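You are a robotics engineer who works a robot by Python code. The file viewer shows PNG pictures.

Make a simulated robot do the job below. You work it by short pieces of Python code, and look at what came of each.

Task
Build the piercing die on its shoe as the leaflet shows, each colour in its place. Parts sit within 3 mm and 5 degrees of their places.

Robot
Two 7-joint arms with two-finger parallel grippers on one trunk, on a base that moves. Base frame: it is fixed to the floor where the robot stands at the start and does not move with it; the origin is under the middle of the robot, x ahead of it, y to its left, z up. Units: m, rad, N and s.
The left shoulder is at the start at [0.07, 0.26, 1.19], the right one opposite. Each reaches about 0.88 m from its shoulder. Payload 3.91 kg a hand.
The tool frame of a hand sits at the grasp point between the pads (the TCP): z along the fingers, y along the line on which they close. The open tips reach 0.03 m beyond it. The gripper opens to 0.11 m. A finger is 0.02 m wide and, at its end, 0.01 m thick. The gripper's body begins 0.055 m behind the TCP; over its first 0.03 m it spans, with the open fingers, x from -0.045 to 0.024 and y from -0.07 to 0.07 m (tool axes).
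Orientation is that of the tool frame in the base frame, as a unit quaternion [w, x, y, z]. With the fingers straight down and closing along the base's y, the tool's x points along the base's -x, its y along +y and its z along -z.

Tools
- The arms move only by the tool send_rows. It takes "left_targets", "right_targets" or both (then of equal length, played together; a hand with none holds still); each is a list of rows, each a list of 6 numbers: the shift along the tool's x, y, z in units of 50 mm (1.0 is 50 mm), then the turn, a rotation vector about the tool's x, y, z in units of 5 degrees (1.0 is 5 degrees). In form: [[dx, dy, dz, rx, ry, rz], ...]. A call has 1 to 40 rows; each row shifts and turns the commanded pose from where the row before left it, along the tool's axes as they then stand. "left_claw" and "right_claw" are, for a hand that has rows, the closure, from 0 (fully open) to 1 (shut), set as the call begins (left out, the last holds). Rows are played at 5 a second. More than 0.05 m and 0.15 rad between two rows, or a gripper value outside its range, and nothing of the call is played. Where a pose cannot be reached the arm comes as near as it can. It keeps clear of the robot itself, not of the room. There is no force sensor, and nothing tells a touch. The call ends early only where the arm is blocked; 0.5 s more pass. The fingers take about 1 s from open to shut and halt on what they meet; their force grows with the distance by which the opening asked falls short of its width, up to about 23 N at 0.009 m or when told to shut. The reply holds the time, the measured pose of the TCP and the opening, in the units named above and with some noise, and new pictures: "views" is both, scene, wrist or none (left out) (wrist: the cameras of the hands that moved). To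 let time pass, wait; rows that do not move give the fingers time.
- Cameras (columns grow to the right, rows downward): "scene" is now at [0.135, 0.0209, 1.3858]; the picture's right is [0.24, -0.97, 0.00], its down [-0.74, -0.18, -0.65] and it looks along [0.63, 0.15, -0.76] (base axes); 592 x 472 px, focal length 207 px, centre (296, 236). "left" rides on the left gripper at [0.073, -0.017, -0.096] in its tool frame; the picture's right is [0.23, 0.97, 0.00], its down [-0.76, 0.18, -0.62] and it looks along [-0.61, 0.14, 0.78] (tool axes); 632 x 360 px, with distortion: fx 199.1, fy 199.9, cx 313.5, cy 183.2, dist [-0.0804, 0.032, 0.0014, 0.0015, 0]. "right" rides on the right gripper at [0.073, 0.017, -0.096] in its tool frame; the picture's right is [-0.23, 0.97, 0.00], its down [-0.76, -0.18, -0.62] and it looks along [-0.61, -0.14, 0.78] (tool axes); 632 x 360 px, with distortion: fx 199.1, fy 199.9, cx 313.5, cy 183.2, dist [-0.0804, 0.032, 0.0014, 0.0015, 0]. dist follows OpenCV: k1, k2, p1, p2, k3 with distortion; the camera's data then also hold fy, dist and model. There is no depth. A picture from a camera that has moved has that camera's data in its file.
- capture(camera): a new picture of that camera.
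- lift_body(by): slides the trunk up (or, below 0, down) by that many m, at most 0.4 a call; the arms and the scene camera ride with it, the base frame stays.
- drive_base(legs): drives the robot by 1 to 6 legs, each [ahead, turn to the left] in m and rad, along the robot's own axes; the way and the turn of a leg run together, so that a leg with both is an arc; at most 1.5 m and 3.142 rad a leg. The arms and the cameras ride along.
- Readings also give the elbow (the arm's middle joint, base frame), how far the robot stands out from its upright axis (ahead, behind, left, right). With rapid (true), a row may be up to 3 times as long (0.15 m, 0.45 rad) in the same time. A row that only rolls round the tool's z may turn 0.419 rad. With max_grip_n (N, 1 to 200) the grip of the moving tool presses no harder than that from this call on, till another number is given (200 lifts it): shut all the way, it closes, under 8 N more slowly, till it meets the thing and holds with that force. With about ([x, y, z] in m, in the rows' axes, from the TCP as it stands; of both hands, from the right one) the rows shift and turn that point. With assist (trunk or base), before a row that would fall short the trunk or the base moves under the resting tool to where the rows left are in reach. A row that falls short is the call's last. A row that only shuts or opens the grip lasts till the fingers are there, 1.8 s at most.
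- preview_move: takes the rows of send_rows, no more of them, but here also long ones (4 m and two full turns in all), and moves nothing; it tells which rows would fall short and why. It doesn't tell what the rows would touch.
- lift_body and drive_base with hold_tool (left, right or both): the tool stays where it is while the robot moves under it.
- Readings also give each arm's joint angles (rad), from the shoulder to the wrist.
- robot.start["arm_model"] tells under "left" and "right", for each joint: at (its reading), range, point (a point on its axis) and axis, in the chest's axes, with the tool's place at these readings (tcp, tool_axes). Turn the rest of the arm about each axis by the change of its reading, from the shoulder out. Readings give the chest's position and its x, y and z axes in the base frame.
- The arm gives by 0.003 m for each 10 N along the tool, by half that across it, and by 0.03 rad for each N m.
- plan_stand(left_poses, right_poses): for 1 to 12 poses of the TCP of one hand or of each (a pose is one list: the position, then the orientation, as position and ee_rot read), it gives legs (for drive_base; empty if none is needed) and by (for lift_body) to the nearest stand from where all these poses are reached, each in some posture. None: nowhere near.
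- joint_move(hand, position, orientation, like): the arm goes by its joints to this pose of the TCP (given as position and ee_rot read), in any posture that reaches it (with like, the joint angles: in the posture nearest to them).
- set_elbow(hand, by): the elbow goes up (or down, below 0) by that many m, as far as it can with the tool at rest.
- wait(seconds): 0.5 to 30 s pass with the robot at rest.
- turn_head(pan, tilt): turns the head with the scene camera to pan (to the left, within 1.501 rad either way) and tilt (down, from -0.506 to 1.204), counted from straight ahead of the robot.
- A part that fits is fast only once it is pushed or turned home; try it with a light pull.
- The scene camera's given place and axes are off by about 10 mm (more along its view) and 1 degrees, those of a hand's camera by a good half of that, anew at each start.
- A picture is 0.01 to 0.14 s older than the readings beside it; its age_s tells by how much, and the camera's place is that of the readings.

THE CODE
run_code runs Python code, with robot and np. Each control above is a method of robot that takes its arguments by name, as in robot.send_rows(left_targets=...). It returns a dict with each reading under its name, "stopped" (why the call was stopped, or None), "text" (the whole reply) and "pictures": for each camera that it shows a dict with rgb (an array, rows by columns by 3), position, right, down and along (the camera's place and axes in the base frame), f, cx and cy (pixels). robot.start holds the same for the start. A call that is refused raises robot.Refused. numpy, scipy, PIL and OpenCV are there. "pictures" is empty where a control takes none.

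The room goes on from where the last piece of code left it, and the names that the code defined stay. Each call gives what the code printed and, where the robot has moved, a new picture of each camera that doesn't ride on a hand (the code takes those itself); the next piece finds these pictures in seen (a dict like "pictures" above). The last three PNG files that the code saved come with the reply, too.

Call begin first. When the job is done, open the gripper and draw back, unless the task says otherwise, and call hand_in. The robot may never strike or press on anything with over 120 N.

Request:
begin()

```text
The code runs in /workdir/runs/start0.
time: 0.0
left_position: [0.4953, 0.3294, 1.1189]
left_ee_rot: [0.0, 0.0, 1.0, 0.0]
left_finger_gap: 0.1098
left_joint angles: [2.299, 0.705, -2.054, 1.829, -1.459, 0.522, 2.59]
left_elbow: [0.3068, 0.4829, 1.3839]
right_position: [0.3153, -0.0312, 1.2162]
right_ee_rot: [0.0, 0.0, 1.0, -0.001]
right_finger_gap: 0.1102
right_joint angles: [2.321, 0.131, -1.316, 2.056, -1.459, 0.81, -2.639]
right_elbow: [0.3431, -0.2807, 1.4537]
trunk travel left (down, up): [-0.7, 0.24]
robot x, y, heading: [-0.0024, 0.0004, 0.002]
stands out: [0.549, 0.284, 0.564, 0.353]
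chest position: [-0.0004, 0.0007, 1.1894]
chest axes: [[1.0, 0.0, -0.0002], [0.0, 1.0, -0.0001], [0.0002, 0.0001, 1.0]]
head pan, tilt: [0.241, 0.862]
at 0 s; pictures: scene
```

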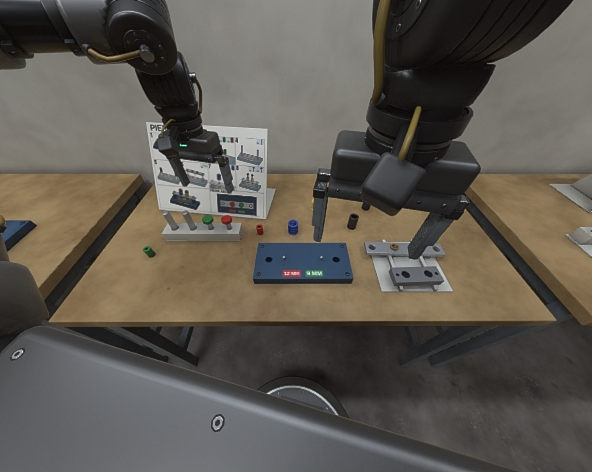

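```python
import numpy as np, cv2
from PIL import Image
print(robot.start.keys())
print(robot.start['arm_model'])
for c in ['left','right','scene']:
    r=robot.capture(camera=c)
    p=r['pictures'][c]
    print(c,{k:v for k,v in p.items() if k!='rgb'})
    Image.fromarray(p['rgb']).resize((p['rgb'].shape[1]*2,p['rgb'].shape[0]*2),Image.BICUBIC).save(f'{c}.png')
print(r['text'])
```

```text
dict_keys(['stopped', 'text', 'time', 'left_position', 'left_ee_rot', 'left_finger_gap', 'left_joint angles', 'left_elbow', 'right_position', 'right_ee_rot', 'right_finger_gap', 'right_joint angles', 'right_elbow', 'trunk travel left (down, up)', 'robot x, y, heading', 'stands out', 'chest position', 'chest axes', 'head pan, tilt', 'pictures', 'arm_model'])
{'left': {'at': [2.29808, 0.70511, -2.0539, 1.82893, -1.45997, 0.52168, 2.58972], 'range': [[-1.15192, 2.96706], [-0.40143, 2.56563], [-2.56563, 2.56563], [0.03491, 2.51327], [-1.46608, 1.46608], [-2.00713, 2.00713], [-3.00197, 3.00197]], 'point': [[0.0698, 0.1876, 0.0001], [0.0698, 0.26, 0.0001], [0.1344, 0.3336, 0.0576], [0.3079, 0.4843, 0.1928], [0.4626, 0.3087, 0.186], [0.4955, 0.329, 0.1188], [0.4955, 0.329, 0.0638]], 'axis': [[0.0, -1.0, -0.0001], [-0.6649, -0.0001, 0.7469], [-0.5688, -0.6481, -0.5064], [0.3639, 0.3539, -0.8616], [-0.7382, -0.4545, -0.4985], [-0.5243, 0.8516, -0.0001], [-0.0002, 0.0, 1.0]], 'slides': [False, False, False, False, False, False, False], 'tcp': [0.4956, 0.329, -0.0712], 'tool_axes': [[-1.0, 0.0, -0.0002], [0.0, 1.0, 0.0], [0.0002, 0.0, -1.0]]}, 'right': {'at': [2.32111, 0.13003, -1.31563, 2.05582, -1.45997, 0.80966, -2.63824], 'range': [[-1.15192, 2.96706], [-0.40143, 2.56563], [-2.56563, 2.56563], [0.03491, 2.51327], [-1.46608, 1.46608], [-2.00713, 2.00713], [-3.00197, 3.00197]], 'point': [[0.0698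, -0.188, 0.0001], [0.0698, -0.2603, 0.0], [0.1521, -0.275, 0.0768], [0.3417, -0.2797, 0.2643], [0.2655, -0.0583, 0.2691], [0.3147, -0.0313, 0.2156], [0.3147, -0.0312, 0.1606]], 'axis': [[0.0, -1.0, -0.0001], [0.682, 0.0001, -0.7314], [0.7252, -0.1298, 0.6762], [-0.6839, -0.2503, 0.6853], [0.6041, 0.3325, 0.7242], [-0.4823, 0.876, 0.0001], [0.0002, 0.0002, -1.0]], 'slides': [False, False, False, False, False, False, False], 'tcp': [0.3147, -0.0312, 0.0256], 'tool_axes': [[-1.0, 0.0, -0.0002], [0.0, 1.0, 0.0002], [0.0002, 0.0002, -1.0]]}}
left {'position': array([0.4226, 0.3106, 1.213 ]), 'right': array([-0.2282,  0.9736, -0.0013]), 'down': array([0.7607, 0.1792, 0.6239]), 'along': array([ 0.6077,  0.1414, -0.7815]), 'f': 199.1, 'cx': 313.5, 'cy': 183.2, 'fy': 199.9, 'dist': array([-0.0804,  0.032 ,  0.0014,  0.0015,  0.    ]), 'model': 'radial', 'age_s': 0.094}
right {'position': array([ 0.2422, -0.0152,  1.3102]), 'right': array([ 2.271e-01,  9.738e-01, -9.000e-04]), 'down': array([ 0.7615, -0.177 ,  0.6236]), 'along': array([ 0.6071, -0.1423, -0.7817]), 'f': 199.1, 'cx': 313.5, 'cy': 183.2, 'fy': 199.9, 'dist': array([-0.0804,  0.032 ,  0.0014,  0.0015,  0.    ]), 'model': 'radial', 'age_s': 0.096}
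scene {'position': array([0.135 , 0.0209, 1.3858]), 'right': array([ 2.377e-01, -9.713e-01,  1.000e-04]), 'down': array([-0.7381, -0.1807, -0.65  ]), 'along': array([ 0.6314,  0.1544, -0.7599]), 'f': 206.6, 'cx': 296.0, 'cy': 236.0, 'age_s': 0.097}
taken
at 0 s; pictures: left.png, right.png, scene.png
```

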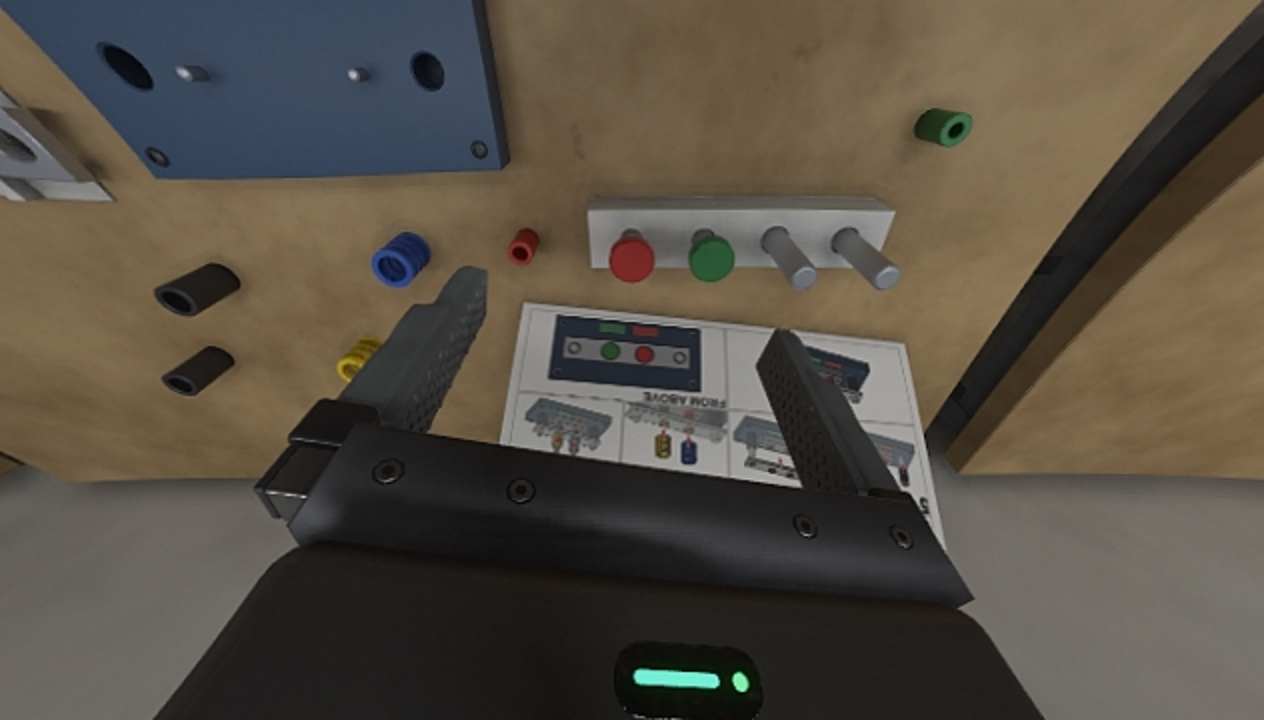

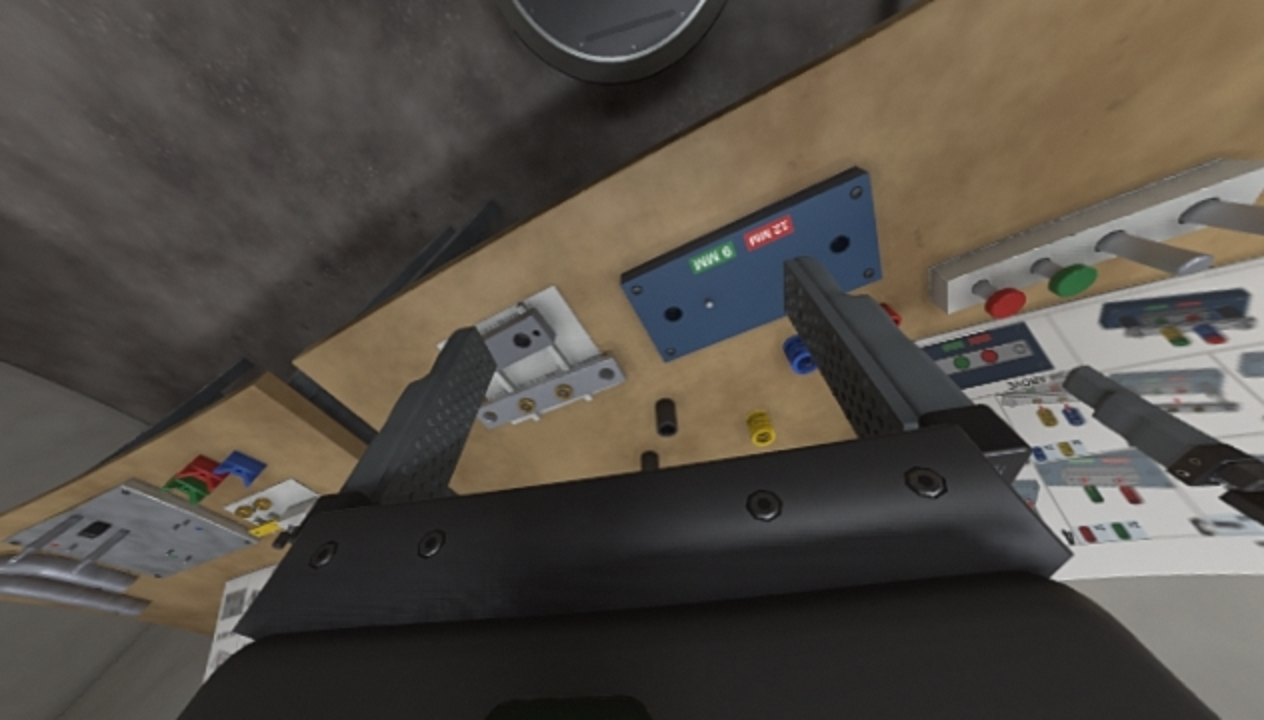

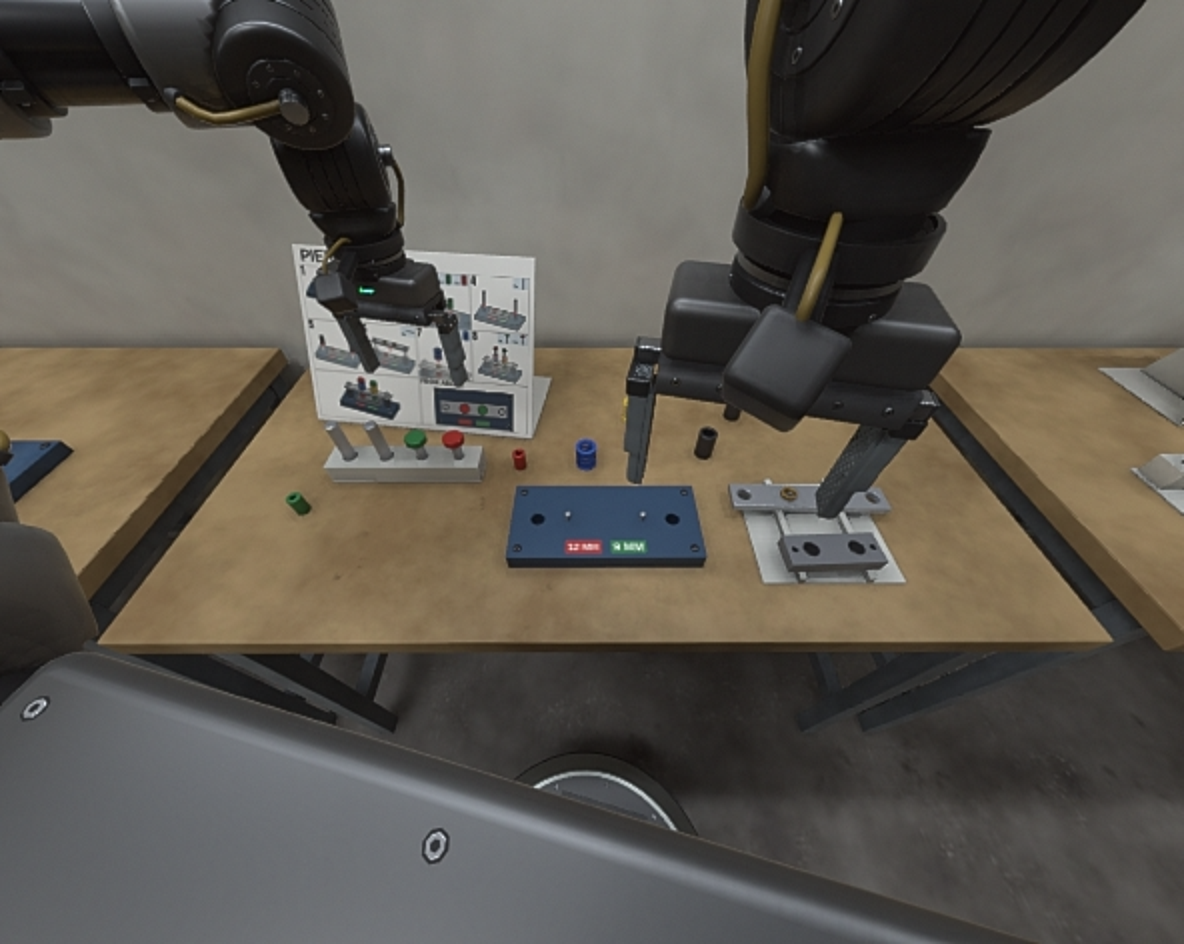

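```python
from scipy.spatial.transform import Rotation as Rot
import pickle, os
np.set_printoptions(precision=4,suppress=True,linewidth=160)
def q2R(q): return Rot.from_quat([q[1],q[2],q[3],q[0]]).as_matrix()
def R2q(R):
    q=Rot.from_matrix(R).as_quat(); return [float(q[3]),float(q[0]),float(q[1]),float(q[2])]
ST={'last':robot.start}
PICS={}
def upd(r):
    if 'left_position' in r: ST['last']=r
    return r
def pose(h,r=None):
    r=r or ST['last']
    return np.array(r[h+'_position'],float), q2R(r[h+'_ee_rot'])
def cap(c,name=None):
    r=robot.capture(camera=c); p=dict(r['pictures'][c]); p['cam']=c
    upd(r)
    if c!='scene': p['tcp']=pose(c)
    if name: PICS[name]=p
    return p
def Kd(p):
    K=np.array([[p['f'],0,p['cx']],[0,p.get('fy',p['f']),p['cy']],[0,0,1.]])
    return K,np.array(p.get('dist',np.zeros(5)),float)
def camR(p): return np.stack([p['right'],p['down'],p['along']],1)
def ray(p,uv):
    K,d=Kd(p)
    n=cv2.undistortPointsIter(np.array([[uv]],float),K,d,None,None,(cv2.TERM_CRITERIA_COUNT|cv2.TERM_CRITERIA_EPS,50,1e-10))[0,0]
    v=camR(p)@np.array([n[0],n[1],1]); return np.array(p['position']),v/np.linalg.norm(v)
def proj(p,X):
    K,d=Kd(p); X=np.atleast_2d(np.array(X,float))
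    Xc=(X-p['position'])@camR(p)
    uv,_=cv2.projectPoints(Xc,np.zeros(3),np.zeros(3),K,d); return uv[:,0]
def onz(p,uv,z):
    o,v=ray(p,uv); return o+v*(z-o[2])/v[2]
def tri(obs):
    A=np.zeros((3,3));b=np.zeros(3);rs=[]
    for p,uv in obs:
        o,v=ray(p,uv);M=np.eye(3)-np.outer(v,v);A+=M;b+=M@o;rs.append((M,o))
    X=np.linalg.solve(A,b); return X,[round(float(np.linalg.norm(M@(X-o)))*1000,1) for M,o in rs]
def show(p,fn,box=None,s=2,rot=False,grid=None):
    im=p['rgb'] if isinstance(p,dict) else p
    if box is None: box=(0,0,im.shape[1],im.shape[0])
    x0,y0,x1,y1=[int(v) for v in box]
    c=Image.fromarray(im).crop((x0,y0,x1,y1)).resize(((x1-x0)*s,(y1-y0)*s),Image.BICUBIC)
    a=np.array(c)
    if grid:
        for x in range((x0//grid+1)*grid,x1,grid):
            X=int((x-x0+.5)*s); cv2.line(a,(X,0),(X,8),(255,255,0),1); cv2.putText(a,str(x),(X-12,20),0,0.4,(255,255,0),1)
        for y in range((y0//grid+1)*grid,y1,grid):
            Y=int((y-y0+.5)*s); cv2.line(a,(0,Y),(8,Y),(255,255,0),1); cv2.putText(a,str(y),(10,Y+4),0,0.4,(255,255,0),1)
    if rot: a=a[::-1,::-1]
    Image.fromarray(a).save(fn)
L0=cap('left','L0');R0=cap('right','R0');S0=cap('scene','S0')
print(tri([(L0,(214,35.5)),(R0,(420,122)),(S0,(269,259.5))]))
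print(tri([(L0,(64,33)),(R0,(336.5,156.5)),(S0,(336,259.5))]))
print(tri([(L0,(316,130)),(R0,(502.5,151.5)),(S0,(226.5,219))]))
print(tri([(L0,(262,152)),(S0,(266,218))]))
print(tri([(L0,(452,171)),(S0,(159,209))]))
print(robot.capture(camera='left').keys())
```

```text
(array([0.455 , 0.1791, 0.8806]), [4.0, 3.2, 6.1])
(array([ 0.5026, -0.0159,  0.88  ]), [3.3, 3.9, 7.2])
(array([0.5377, 0.3434, 0.9321]), [3.8, 4.8, 7.2])
(array([0.6408, 0.2554, 0.8541]), [4.8, 4.8])
(array([0.6096, 0.7038, 0.824 ]), [1.0, 1.0])
dict_keys(['stopped', 'text', 'taken', 'pictures'])
at 0 s; pictures: none, as the robot has not moved
```

```python
def mkrows(p0,R0,wps,step=0.03,rstep=0.1):
    rows=[];p=p0.copy();R=R0.copy()
    for (p1,R1) in wps:
        p1=np.array(p1,float); R1=R if R1 is None else R1
        rv=Rot.from_matrix(R.T@R1).as_rotvec(); d=p1-p
        n=max(1,int(np.ceil(max(np.linalg.norm(d)/step,np.linalg.norm(rv)/rstep)-1e-9)))
        dR=Rot.from_rotvec(rv/n).as_matrix()
        for i in range(n):
            rows.append([float(v) for v in np.r_[R.T@(d/n)/0.05, np.degrees(rv/n)/5]])
            R=R@dR
        p=p1
    return rows
CMD={}
def rep(h):
    p,R=pose(h); r=ST['last']
    print(h,'p',p,'z',R[:,2],'y',R[:,1],'gap',r[h+'_finger_gap'],'J',r[h+'_joint angles'],'t',r['time'])
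def send(h,rows,claw=None,**kw):
    r=None
    for i in range(0,len(rows),40):
        a={h+'_targets':rows[i:i+40]}
        if claw is not None: a[h+'_claw']=claw
        r=upd(robot.send_rows(**a,**kw))
        if r['stopped']:
            print('STOPPED',r['stopped']); break
    return r
def move(h,p,R=None,step=0.03,rstep=0.1,claw=None,via=[],**kw):
    p0,R0=pose(h)
    return send(h,mkrows(p0,R0,via+[(p,R)],step,rstep),claw,**kw)
def prev(h,wps):
    p0,R0=pose(h)
    rows=mkrows(p0,R0,wps,0.1,0.3)
    r=robot.preview_move(**{h+'_targets':rows}); print(r['text']); return r
RD=np.diag([-1.,1,-1])
def Rz(a): return Rot.from_euler('z',a).as_matrix()
def Ry(a): return Rot.from_euler('y',a).as_matrix()
def Rx(a): return Rot.from_euler('x',a).as_matrix()
for uv in [(146.5,122),(267.5,129)]:
    o,v=ray(S0,uv); print([o+v*t for t in (0.55,0.6,0.65,0.7,0.75,0.8)])
print(onz(S0,(266,218),0.86),onz(S0,(159,209),0.86),onz(L0,(262,152),0.86),onz(L0,(452,171),0.86))
R1=Rz(0.2)@Ry(-0.6)@RD
prev('left',[((0.46,0.34,1.08),R1)])
```

```text
[array([0.4876, 0.4102, 1.2225]), array([0.5196, 0.4456, 1.2077]), array([0.5517, 0.481 , 1.1929]), array([0.5837, 0.5164, 1.178 ]), array([0.6158, 0.5518, 1.1632]), array([0.6478, 0.5871, 1.1483])]
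[array([0.6105, 0.2061, 1.1806]), array([0.6537, 0.2229, 1.162 ]), array([0.697 , 0.2397, 1.1433]), array([0.7402, 0.2566, 1.1246]), array([0.7834, 0.2734, 1.106 ]), array([0.8266, 0.2902, 1.0873])]
[0.6293 0.2536 0.86  ] [0.5792 0.6613 0.86  ] [0.6423 0.254  0.86  ] [0.5924 0.6662 0.86  ]
left hand would fall short: row 2, 3 (row 2: joint 5, 7 at its end (1 is at the shoulder); short by 0.004 m and 0.035 rad; another posture of the arm reaches the last pose; with assist the robot looks for a place from which the rows are in reach)
at 0 s; pictures: scene
```

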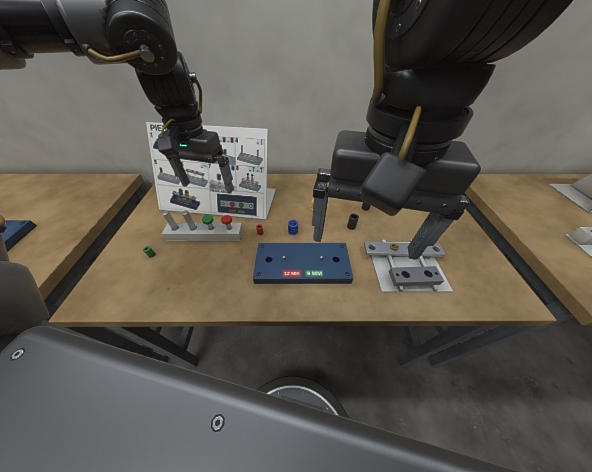

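```python
from scipy.optimize import least_squares
AM=robot.start['arm_model']
def fk(h,q,full=False):
    m=AM[h]; R=np.eye(3); t=np.zeros(3); pts=[]
    for i in range(7):
        a=np.array(m['axis'][i]); a=a/np.linalg.norm(a); c=np.array(m['point'][i])
        pts.append(R@c+t)
        Ri=Rot.from_rotvec(a*(q[i]-m['at'][i])).as_matrix()
        t=R@(c-Ri@c)+t; R=R@Ri
    p=R@np.array(m['tcp'])+t; Rt=R@np.array(m['tool_axes']).T
    r=ST['last']; C=np.array(r['chest axes']).T; c0=np.array(r['chest position'])
    if full: return C@p+c0,C@Rt,[C@x+c0 for x in pts]
    return C@p+c0,C@Rt
def ik(h,p,R,q0,w=0.003):
    rg=np.array(AM[h]['range']); mid=rg.mean(1); half=(rg[:,1]-rg[:,0])/2
    def f(q):
        a,B=fk(h,q); return np.r_[(a-p),0.3*Rot.from_matrix(B.T@R).as_rotvec(), w*((q-mid)/half)**3]
    s=least_squares(f,np.clip(q0,rg[:,0]+1e-3,rg[:,1]-1e-3),bounds=(rg[:,0],rg[:,1]),max_nfev=40)
    return s.x,np.linalg.norm(s.fun[:6])
def iks(h,p,R,n=12,seed=0):
    rng=np.random.default_rng(seed); rg=np.array(AM[h]['range']); out=[]
    for i in range(n):
        q,e=ik(h,np.array(p),R,rng.uniform(rg[:,0],rg[:,1]))
        if e<1.5e-3 and not any(np.abs(q-o).max()<0.3 for o in out): out.append(q)
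    for q in out: print(np.round(q,2),'elbow',fk(h,q,True)[2][3])
    return out
print(fk('left',ST['last']['left_joint angles']))
print('look');iks('left',(0.46,0.34,1.08),R1)
print('shoe L');iks('left',(0.48,0.1,0.92),Rz(0.24)@RD)
print('shoe R');iks('right',(0.48,0.1,0.92),Rz(0.24)@RD)
```

```text
(array([0.4953, 0.3295, 1.1184]), array([[-1.    ,  0.0003,  0.001 ],
       [ 0.0003,  1.    , -0.0008],
       [-0.001 , -0.0008, -1.    ]]))
look
[-0.58  2.4   0.7   2.48 -1.08 -0.26 -2.98] elbow [0.2508 0.5003 1.4215]
[ 2.43  0.82 -2.21  2.49 -1.26 -0.23 -2.96] elbow [0.2634 0.5214 1.3859]
[ 2.46 -0.4   2.26  2.48  0.88 -0.28  3.  ] elbow [0.3095 0.1348 1.4553]
shoe L
[ 1.92  0.18 -2.13  1.88 -1.01  0.19 -2.81] elbow [0.4295 0.301  1.3027]
shoe R
[ 1.77 -0.29 -1.9   1.31 -1.24  0.28  2.95] elbow [ 0.4185 -0.1227  1.2486]
at 0 s; pictures: none, as the robot has not moved
```

```python
print(tri([(L0,(401,138)),(R0,(597,132)),(S0,(185,212.5))]))
print(tri([(L0,(442,137)),(S0,(165,212.5))]))
RF=RD@Rz(np.pi)   # flipped: camera on the far side
R1=Rz(0.12)@Ry(-np.radians(75))@RF
print(R1)
iks('left',(0.535,0.448,1.06),R1,20)
p0,R0_=pose('left')
for sg in (1,-1):
    prev('left',[(p0+[-0.02,0.05,0.02],R0_@Rz(sg*1.5)),(p0+[-0.02,0.08,0.02],R0_@Rz(sg*3.0)),((0.535,0.448,1.07),R1)])
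```

```text
(array([0.5076, 0.4579, 0.962 ]), [5.0, 6.1, 7.4])
(array([0.502 , 0.5316, 0.9403]), [2.3, 2.3])
[[ 0.257   0.1197  0.959 ]
 [ 0.031  -0.9928  0.1156]
 [ 0.9659  0.     -0.2588]]
[ 0.13  1.14  0.02  2.32 -0.58 -0.95 -1.56] elbow [0.1207 0.6047 1.0373]
[ 1.77 -0.3   2.27  2.32 -0.65 -1.74  1.56] elbow [0.4345 0.1722 1.2444]
[ 0.42  1.43 -0.59  2.32 -0.13 -0.95 -1.56] elbow [0.1222 0.6327 1.1348]
[-0.71  1.9   0.1   2.32  0.51 -0.95 -1.58] elbow [0.1756 0.6172 1.2654]
[ 0.67 -0.12  0.57  2.32  1.06 -1.74  1.6 ] elbow [0.3235 0.2328 0.9088]
every row is in reach
left hand would fall short: row 2, 3, 4, 5, 6, 7, 8, 9, 10, 11, 12, 13, 14, 15 (row 2: joint 5, 7 at its end (1 is at the shoulder); short by 0.004 m and 0.14 rad; another posture of the arm reaches the last pose; with assist the robot looks for a place from which the rows are in reach)
at 0 s; pictures: scene
```

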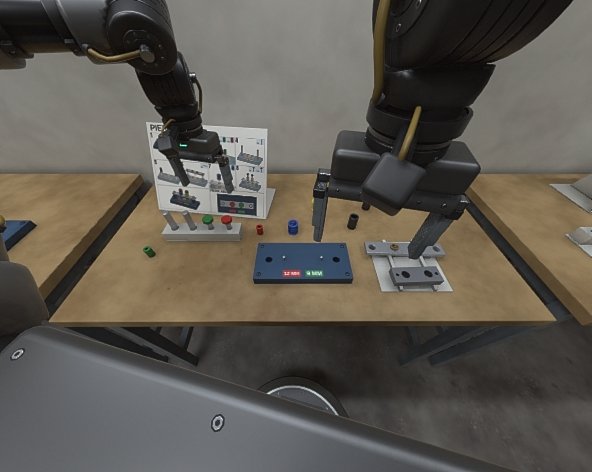

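```python
p0,R0_=pose('left')
move('left',(0.52,0.448,1.07),R1,via=[(p0+[-0.02,0.05,0.02],R0_@Rz(1.5)),(p0+[-0.02,0.08,0.02],R0_@Rz(3.0))],rstep=0.14)
rep('left')
p=cap('left','LF1'); show(p,'a.png',s=3)
```

```text
left p [0.5196 0.4482 1.0679] z [ 0.9585  0.1166 -0.2601] y [ 0.1214 -0.9926  0.0025] gap 0.1098 J [1.937, 1.517, -2.215, 2.374, 0.014, -0.962, -1.515] t 7.2
at 7 s; pictures: scene, a.png
```

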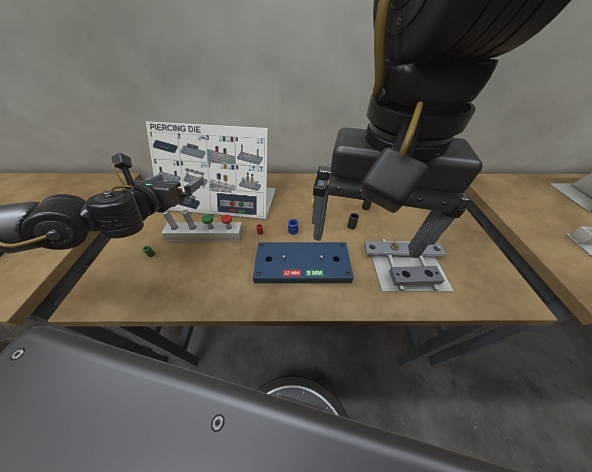

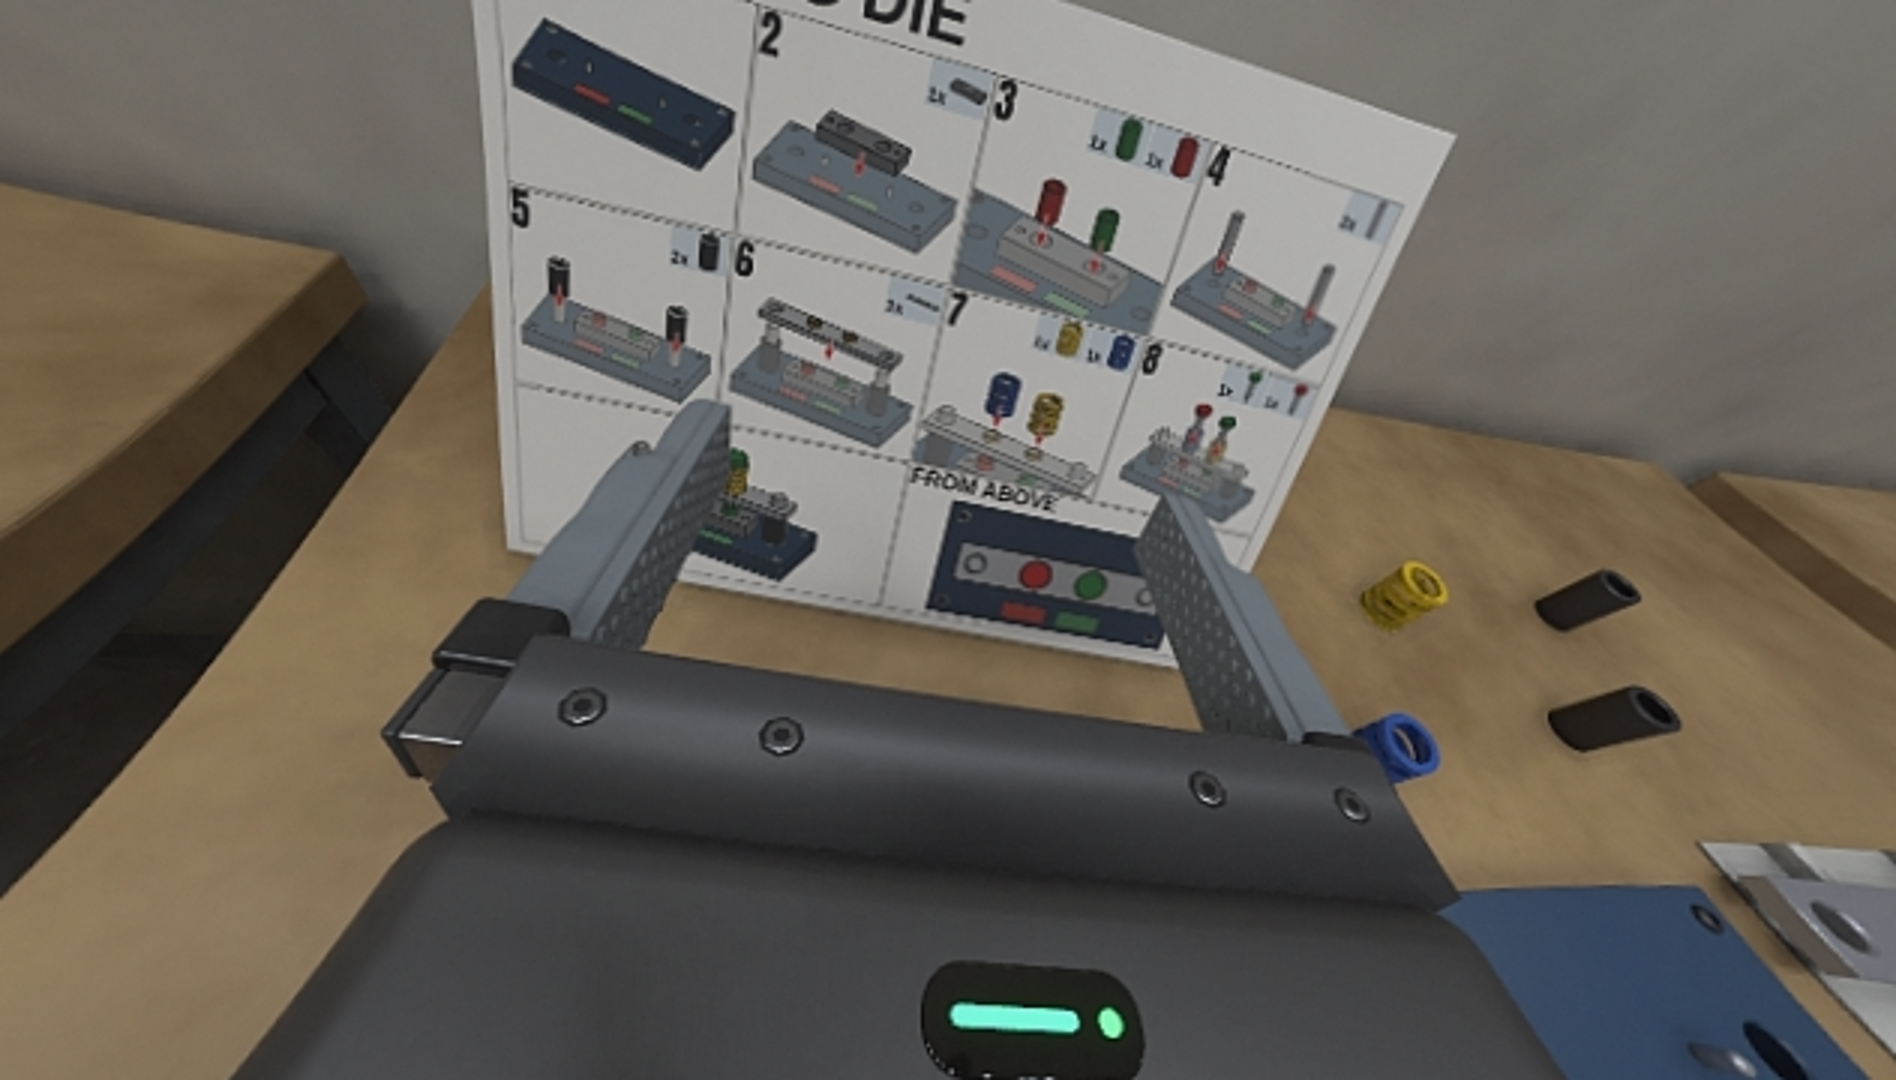

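```python
p=PICS['LF1']
print(tri([(p,(1455/3,135/3)),(S0,(267.5,129))]))
print(tri([(p,(507/3,549/3)),(S0,(159,209)),(L0,(452,171))]))
print(tri([(p,(1036/3,575/3)),(L0,(322,177.5))]))
print(tri([(p,(1003/3,395/3)),(L0,(344.5,226))]))
R2=Rz(0.12)@Ry(-np.radians(82))@RF
move('left',(0.575,0.40,1.04),R2)
rep('left')
p=cap('left','LF2'); show(p,'a.png',s=3)
```

```text
(array([0.7749, 0.2711, 1.1154]), [5.5, 5.5])
(array([0.5982, 0.6784, 0.845 ]), [6.1, 6.0, 2.2])
(array([0.6435, 0.3788, 0.9064]), [0.1, 0.1])
(array([0.6821, 0.4277, 0.9851]), [0.4, 0.4])
left p [0.5748 0.3991 1.0422] z [ 0.9835  0.1166 -0.1383] y [ 0.1172 -0.9931 -0.0039] gap 0.1098 J [1.485, 1.189, -2.136, 2.244, 0.949, -1.021, -2.15] t 8.7
at 9 s; pictures: scene, a.png
```

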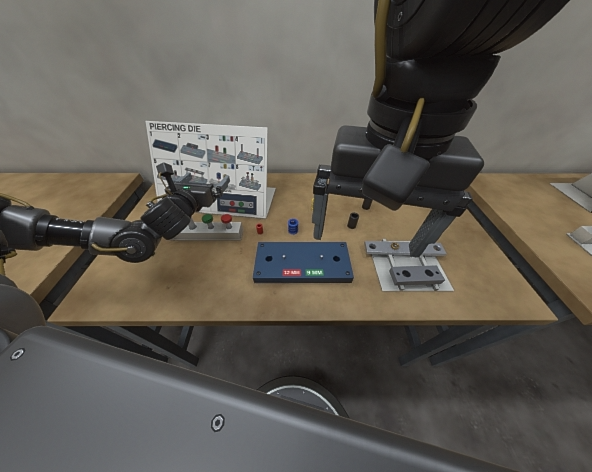

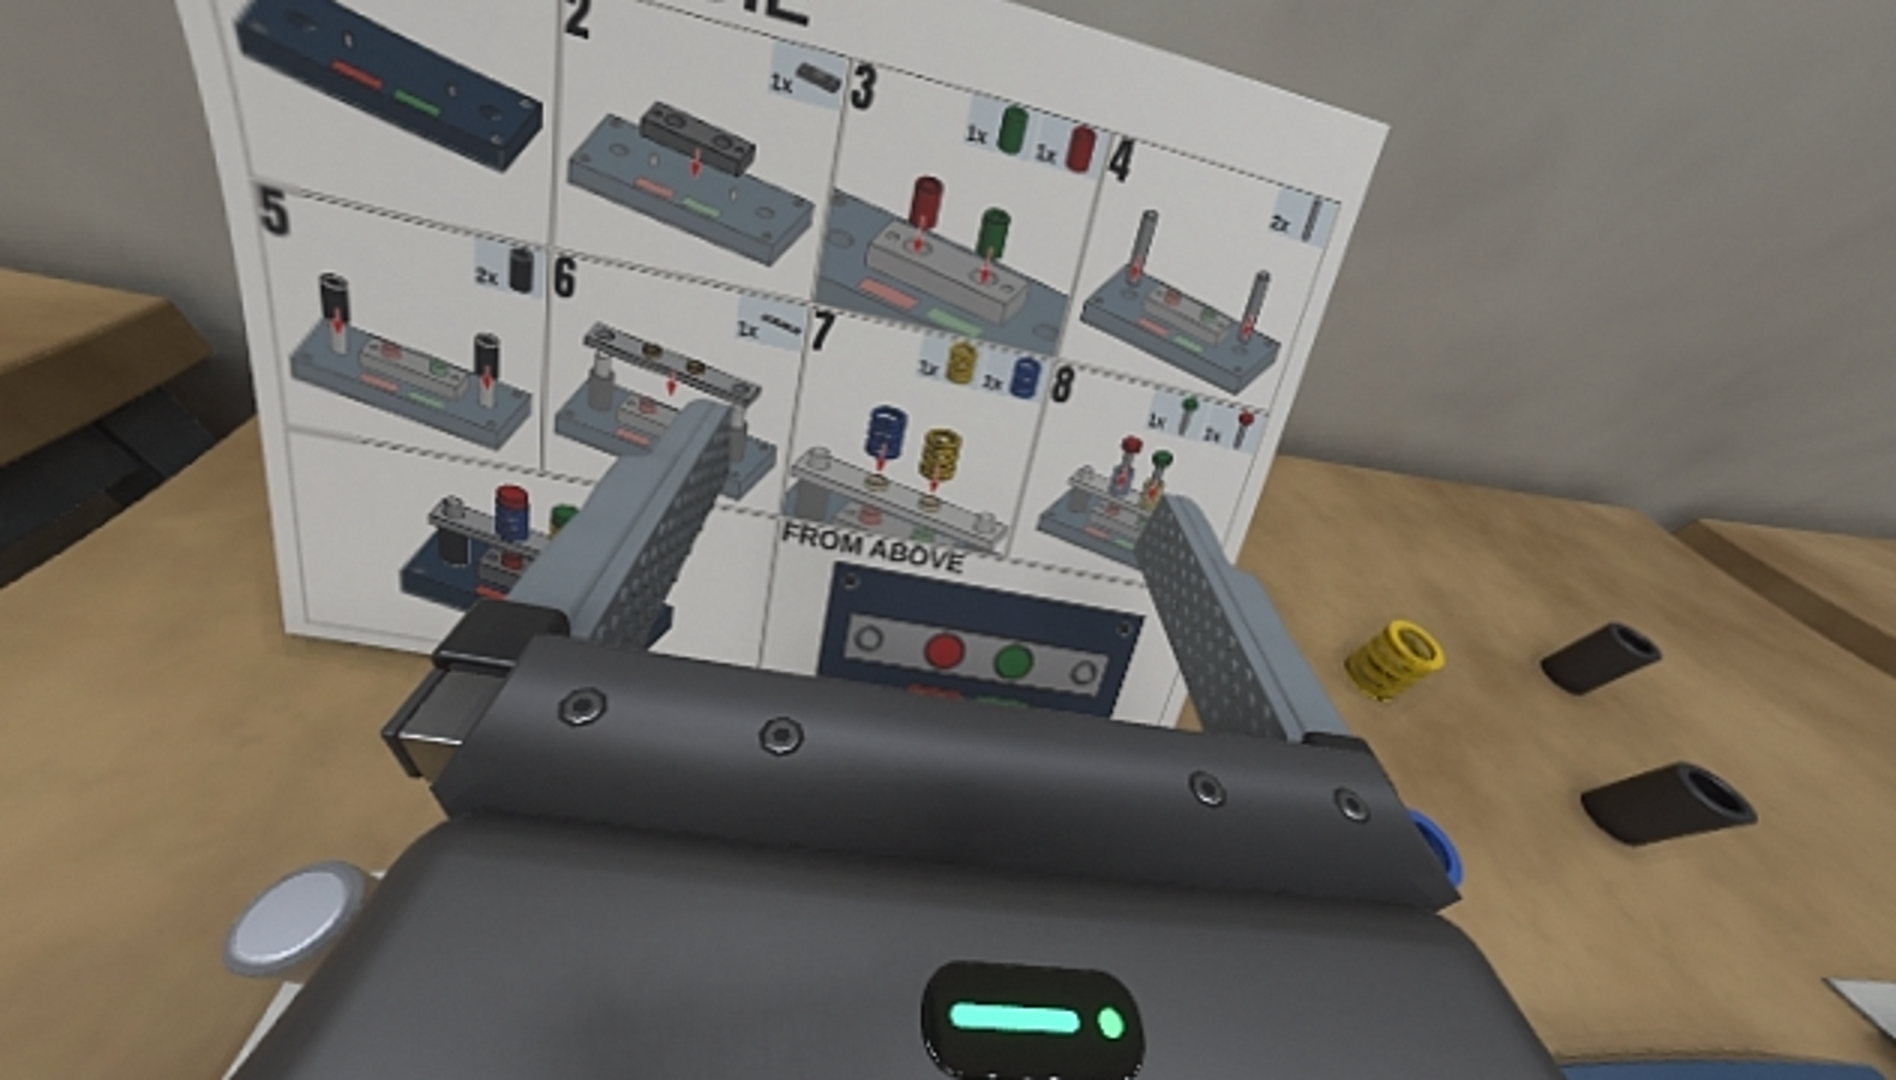

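```python
R2=Rz(0.12)@Ry(-np.radians(80))@RF
move('left',(0.635,0.45,1.07),R2)
rep('left')
p=cap('left','LF3'); show(p,'a.png',s=3)
```

```text
left p [0.6353 0.451  1.0692] z [ 0.9772  0.1241 -0.1724] y [ 0.1262 -0.992   0.0018] gap 0.1098 J [1.738, 1.244, -2.086, 2.016, 0.195, -0.867, -1.52] t 9.9
at 10 s; pictures: scene, a.png
```

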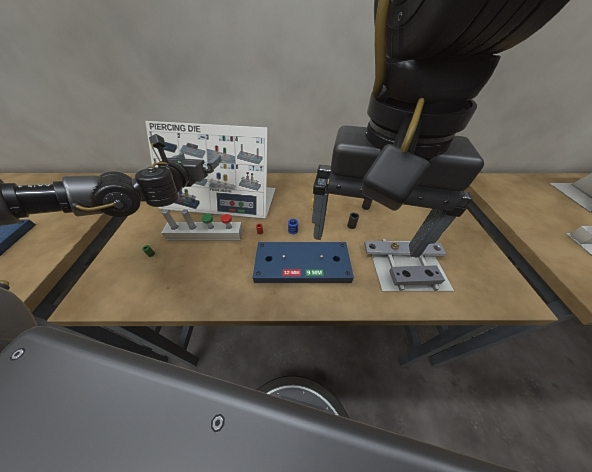

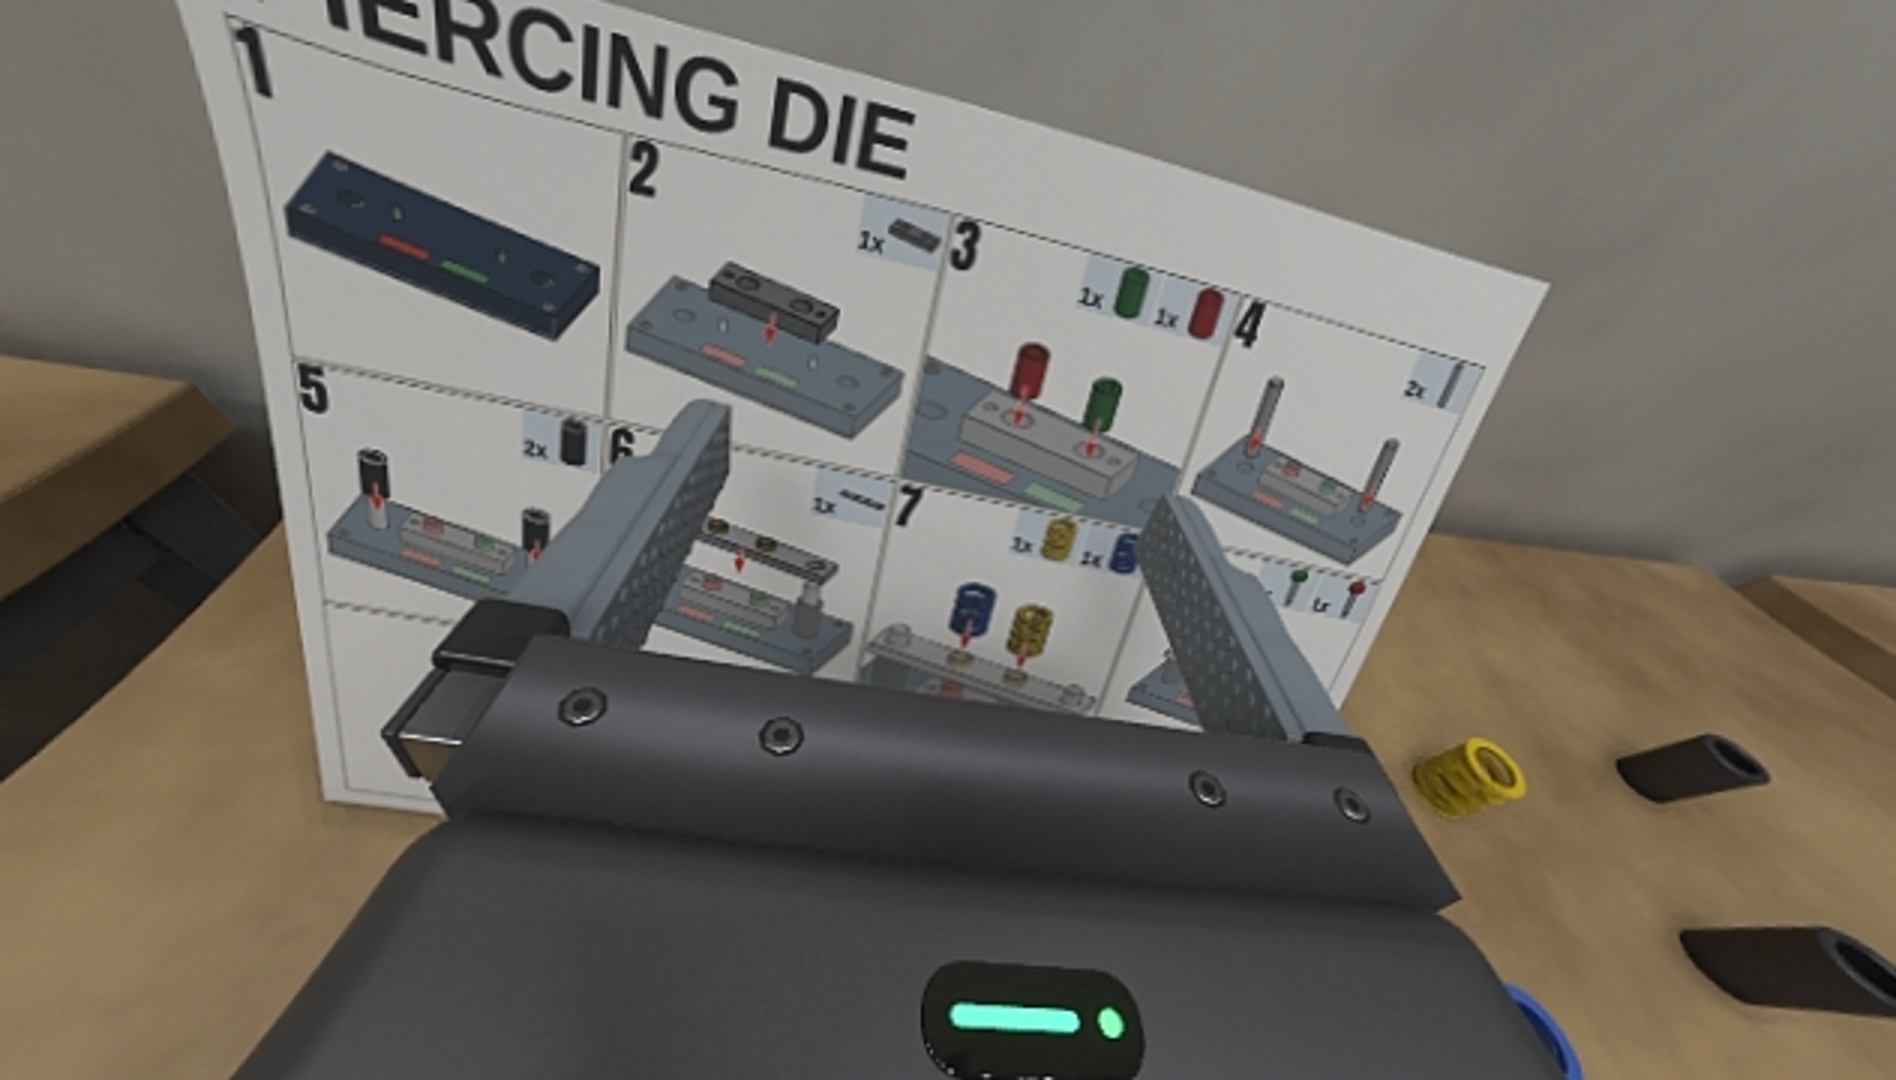

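```python
move('left',(0.52,0.42,1.13),Rz(0.12)@Ry(-np.radians(60))@RF)
rep('left')
TH=0.24
def RW(yaw,tilt=0):  # yaw: heading of tool x (camera side), relative to the shoe's short axis (away from robot)
    return Rz(TH+yaw)@Ry(tilt)@RF
for h,pts in [('left',[(0.48,0.08,0.92),(0.455,0.18,0.99),(0.41,0.57,0.89),(0.51,0.5,0.99),(0.67,0.12,0.89)]),('right',[(0.48,0.08,0.92),(0.455,0.18,0.99),(0.48,-0.2,0.89),(0.7,-0.1,0.89)])]:
  for yaw in (np.pi/2,-np.pi/2):
    for P in pts:
        q0=np.array(ST['last'][h+'_joint angles']); best=None
        for j7 in (-1.5,1.5):
            q0[6]=j7; q,e=ik(h,np.array(P),RW(yaw),q0)
            if best is None or e<best[1]: best=(q,e)
        print(h,round(yaw,2),P,np.round(best[0],2),round(best[1],4))
```

```text
left p [0.5207 0.4195 1.1281] z [ 0.8596  0.1035 -0.5004] y [ 0.1174 -0.9931 -0.0037] gap 0.1098 J [2.309, 1.236, -2.011, 2.382, -1.201, -0.632, -0.428] t 11.3
left 1.57 (0.48, 0.08, 0.92) [ 1.89  0.15 -2.05  1.84 -1.08  0.19  1.9 ] 0.0
left 1.57 (0.455, 0.18, 0.99) [ 2.09  0.42 -2.07  2.1  -1.1   0.27  1.86] 0.0
left 1.57 (0.41, 0.57, 0.89) [ 1.88  1.33 -2.08  1.72 -1.36  0.04  0.62] 0.0
left 1.57 (0.51, 0.5, 0.99) [ 2.16  0.95 -2.33  1.58 -1.31  0.33  0.79] 0.0
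left 1.57 (0.67, 0.12, 0.89) [ 1.69 -0.06 -2.26  0.76 -1.14  0.57  1.15] 0.0001
left -1.57 (0.48, 0.08, 0.92) [ 1.89  0.15 -2.06  1.84 -1.07  0.19 -1.24] 0.0
left -1.57 (0.455, 0.18, 0.99) [ 2.09  0.42 -2.08  2.1  -1.1   0.27 -1.28] 0.0
left -1.57 (0.41, 0.57, 0.89) [ 1.9   1.32 -2.11  1.72 -1.35  0.05 -2.52] 0.0
left -1.57 (0.51, 0.5, 0.99) [ 2.17  0.94 -2.35  1.58 -1.3   0.34 -2.35] 0.0
left -1.57 (0.67, 0.12, 0.89) [ 0.95 -0.15 -0.35  1.02  0.49 -2.    1.68] 0.0001
right 1.57 (0.48, 0.08, 0.92) [ 1.86 -0.26 -2.01  1.43 -1.1   0.34 -1.68] 0.0001
right 1.57 (0.455, 0.18, 0.99) [ 1.84 -0.4  -1.7   1.2  -1.39  0.31 -1.76] 0.024
right 1.57 (0.48, -0.2, 0.89) [ 1.84  0.45 -2.11  1.96 -1.1   0.07 -1.92] 0.0
right 1.57 (0.7, -0.1, 0.89) [ 1.63 -0.23 -2.57  0.47 -1.    0.89 -2.44] 0.0054
right -1.57 (0.48, 0.08, 0.92) [ 1.85 -0.25 -2.    1.43 -1.11  0.34  1.46] 0.0001
right -1.57 (0.455, 0.18, 0.99) [ 1.84 -0.4  -1.7   1.2  -1.39  0.31  1.38] 0.0241
right -1.57 (0.48, -0.2, 0.89) [ 1.83  0.45 -2.1   1.96 -1.11  0.07  1.22] 0.0
right -1.57 (0.7, -0.1, 0.89) [ 1.63 -0.23 -2.57  0.46 -1.01  0.89  0.7 ] 0.0053
at 11 s; pictures: scene
```

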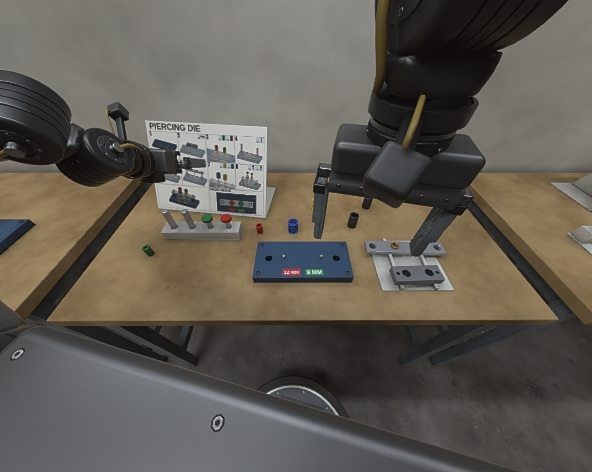

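```python
import time
Rl=Rz(np.pi/2)@RF; Rr=Rz(-np.pi/2)@RF
prev('left',[((0.45,0.36,1.10),Rz(0.3)@Ry(-0.3)@RF),((0.42,0.3,1.08),Rl)])
p0,R0_=pose('right')
print(Rot.from_matrix(R0_.T@Rr).as_rotvec(),Rot.from_matrix(R0_.T@Rl).as_rotvec())
prev('right',[((0.38,-0.2,1.12),R0_),((0.42,-0.25,1.08),Rl)])
prev('right',[((0.38,-0.2,1.12),Rl),((0.42,-0.25,1.08),RF),((0.42,-0.25,1.08),Rr)])
```

```text
every row is in reach
[-0.0016 -0.0016 -1.5708] [-0.0016  0.0016  1.5708]
every row is in reach
every row is in reach
at 11 s; pictures: scene
```

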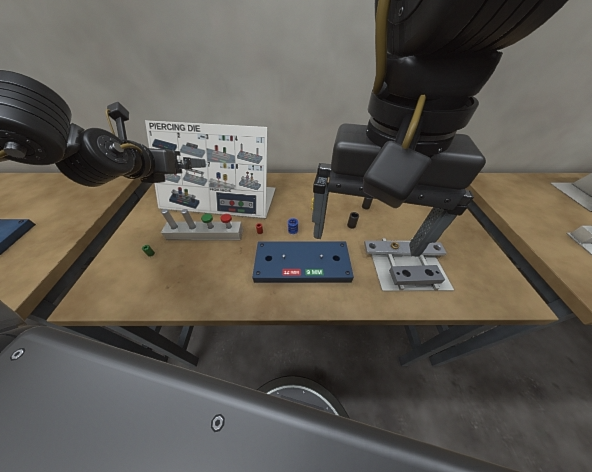

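```python
move('left',(0.42,0.3,1.08),Rl,via=[((0.45,0.36,1.10),Rz(0.3)@Ry(-0.3)@RF)],rstep=0.14)
move('right',(0.42,-0.25,1.08),Rr,via=[((0.38,-0.2,1.12),Rl),((0.42,-0.25,1.08),RF)],rstep=0.14)
r=upd(robot.drive_base(legs=[[0,0.24],[0.05,0]])); print(r['text'])
r=upd(robot.turn_head(pan=0,tilt=0.9))
p=cap('scene','S1'); show(p,'a.png',(100,100,500,340),s=4,grid=20)
p=cap('left','L1'); show(p,'b.png',s=2)
p=cap('right','R1'); show(p,'c.png',s=2)
```

```text
time: 25.3
left_position: [0.3813, 0.4033, 1.0838]
left_ee_rot: [0.001, 0.617, 0.787, 0.0]
left_finger_gap: 0.1098
left_joint angles: [2.375, 0.757, -2.105, 2.218, -1.274, 0.482, 1.377]
left_elbow: [0.2058, 0.5634, 1.3859]
right_position: [0.5118, -0.1322, 1.0795]
right_ee_rot: [-0.003, 0.788, -0.616, 0.001]
right_finger_gap: 0.1102
right_joint angles: [2.328, 0.641, -2.037, 2.236, -1.215, 0.473, 1.536]
right_elbow: [0.4623, -0.3663, 1.3961]
trunk travel left (down, up): [-0.696, 0.244]
robot x, y, heading: [0.0465, 0.0124, 0.243]
stands out: [0.487, 0.284, 0.579, 0.541]
chest position: [0.046, 0.0116, 1.1849]
chest axes: [[0.9712, 0.2383, 0.0023], [-0.2383, 0.9712, 0.0002], [-0.0022, -0.0007, 1.0]]
head pan, tilt: [0.241, 0.864]
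at 26 s; pictures: scene, a.png, b.png, c.png
```

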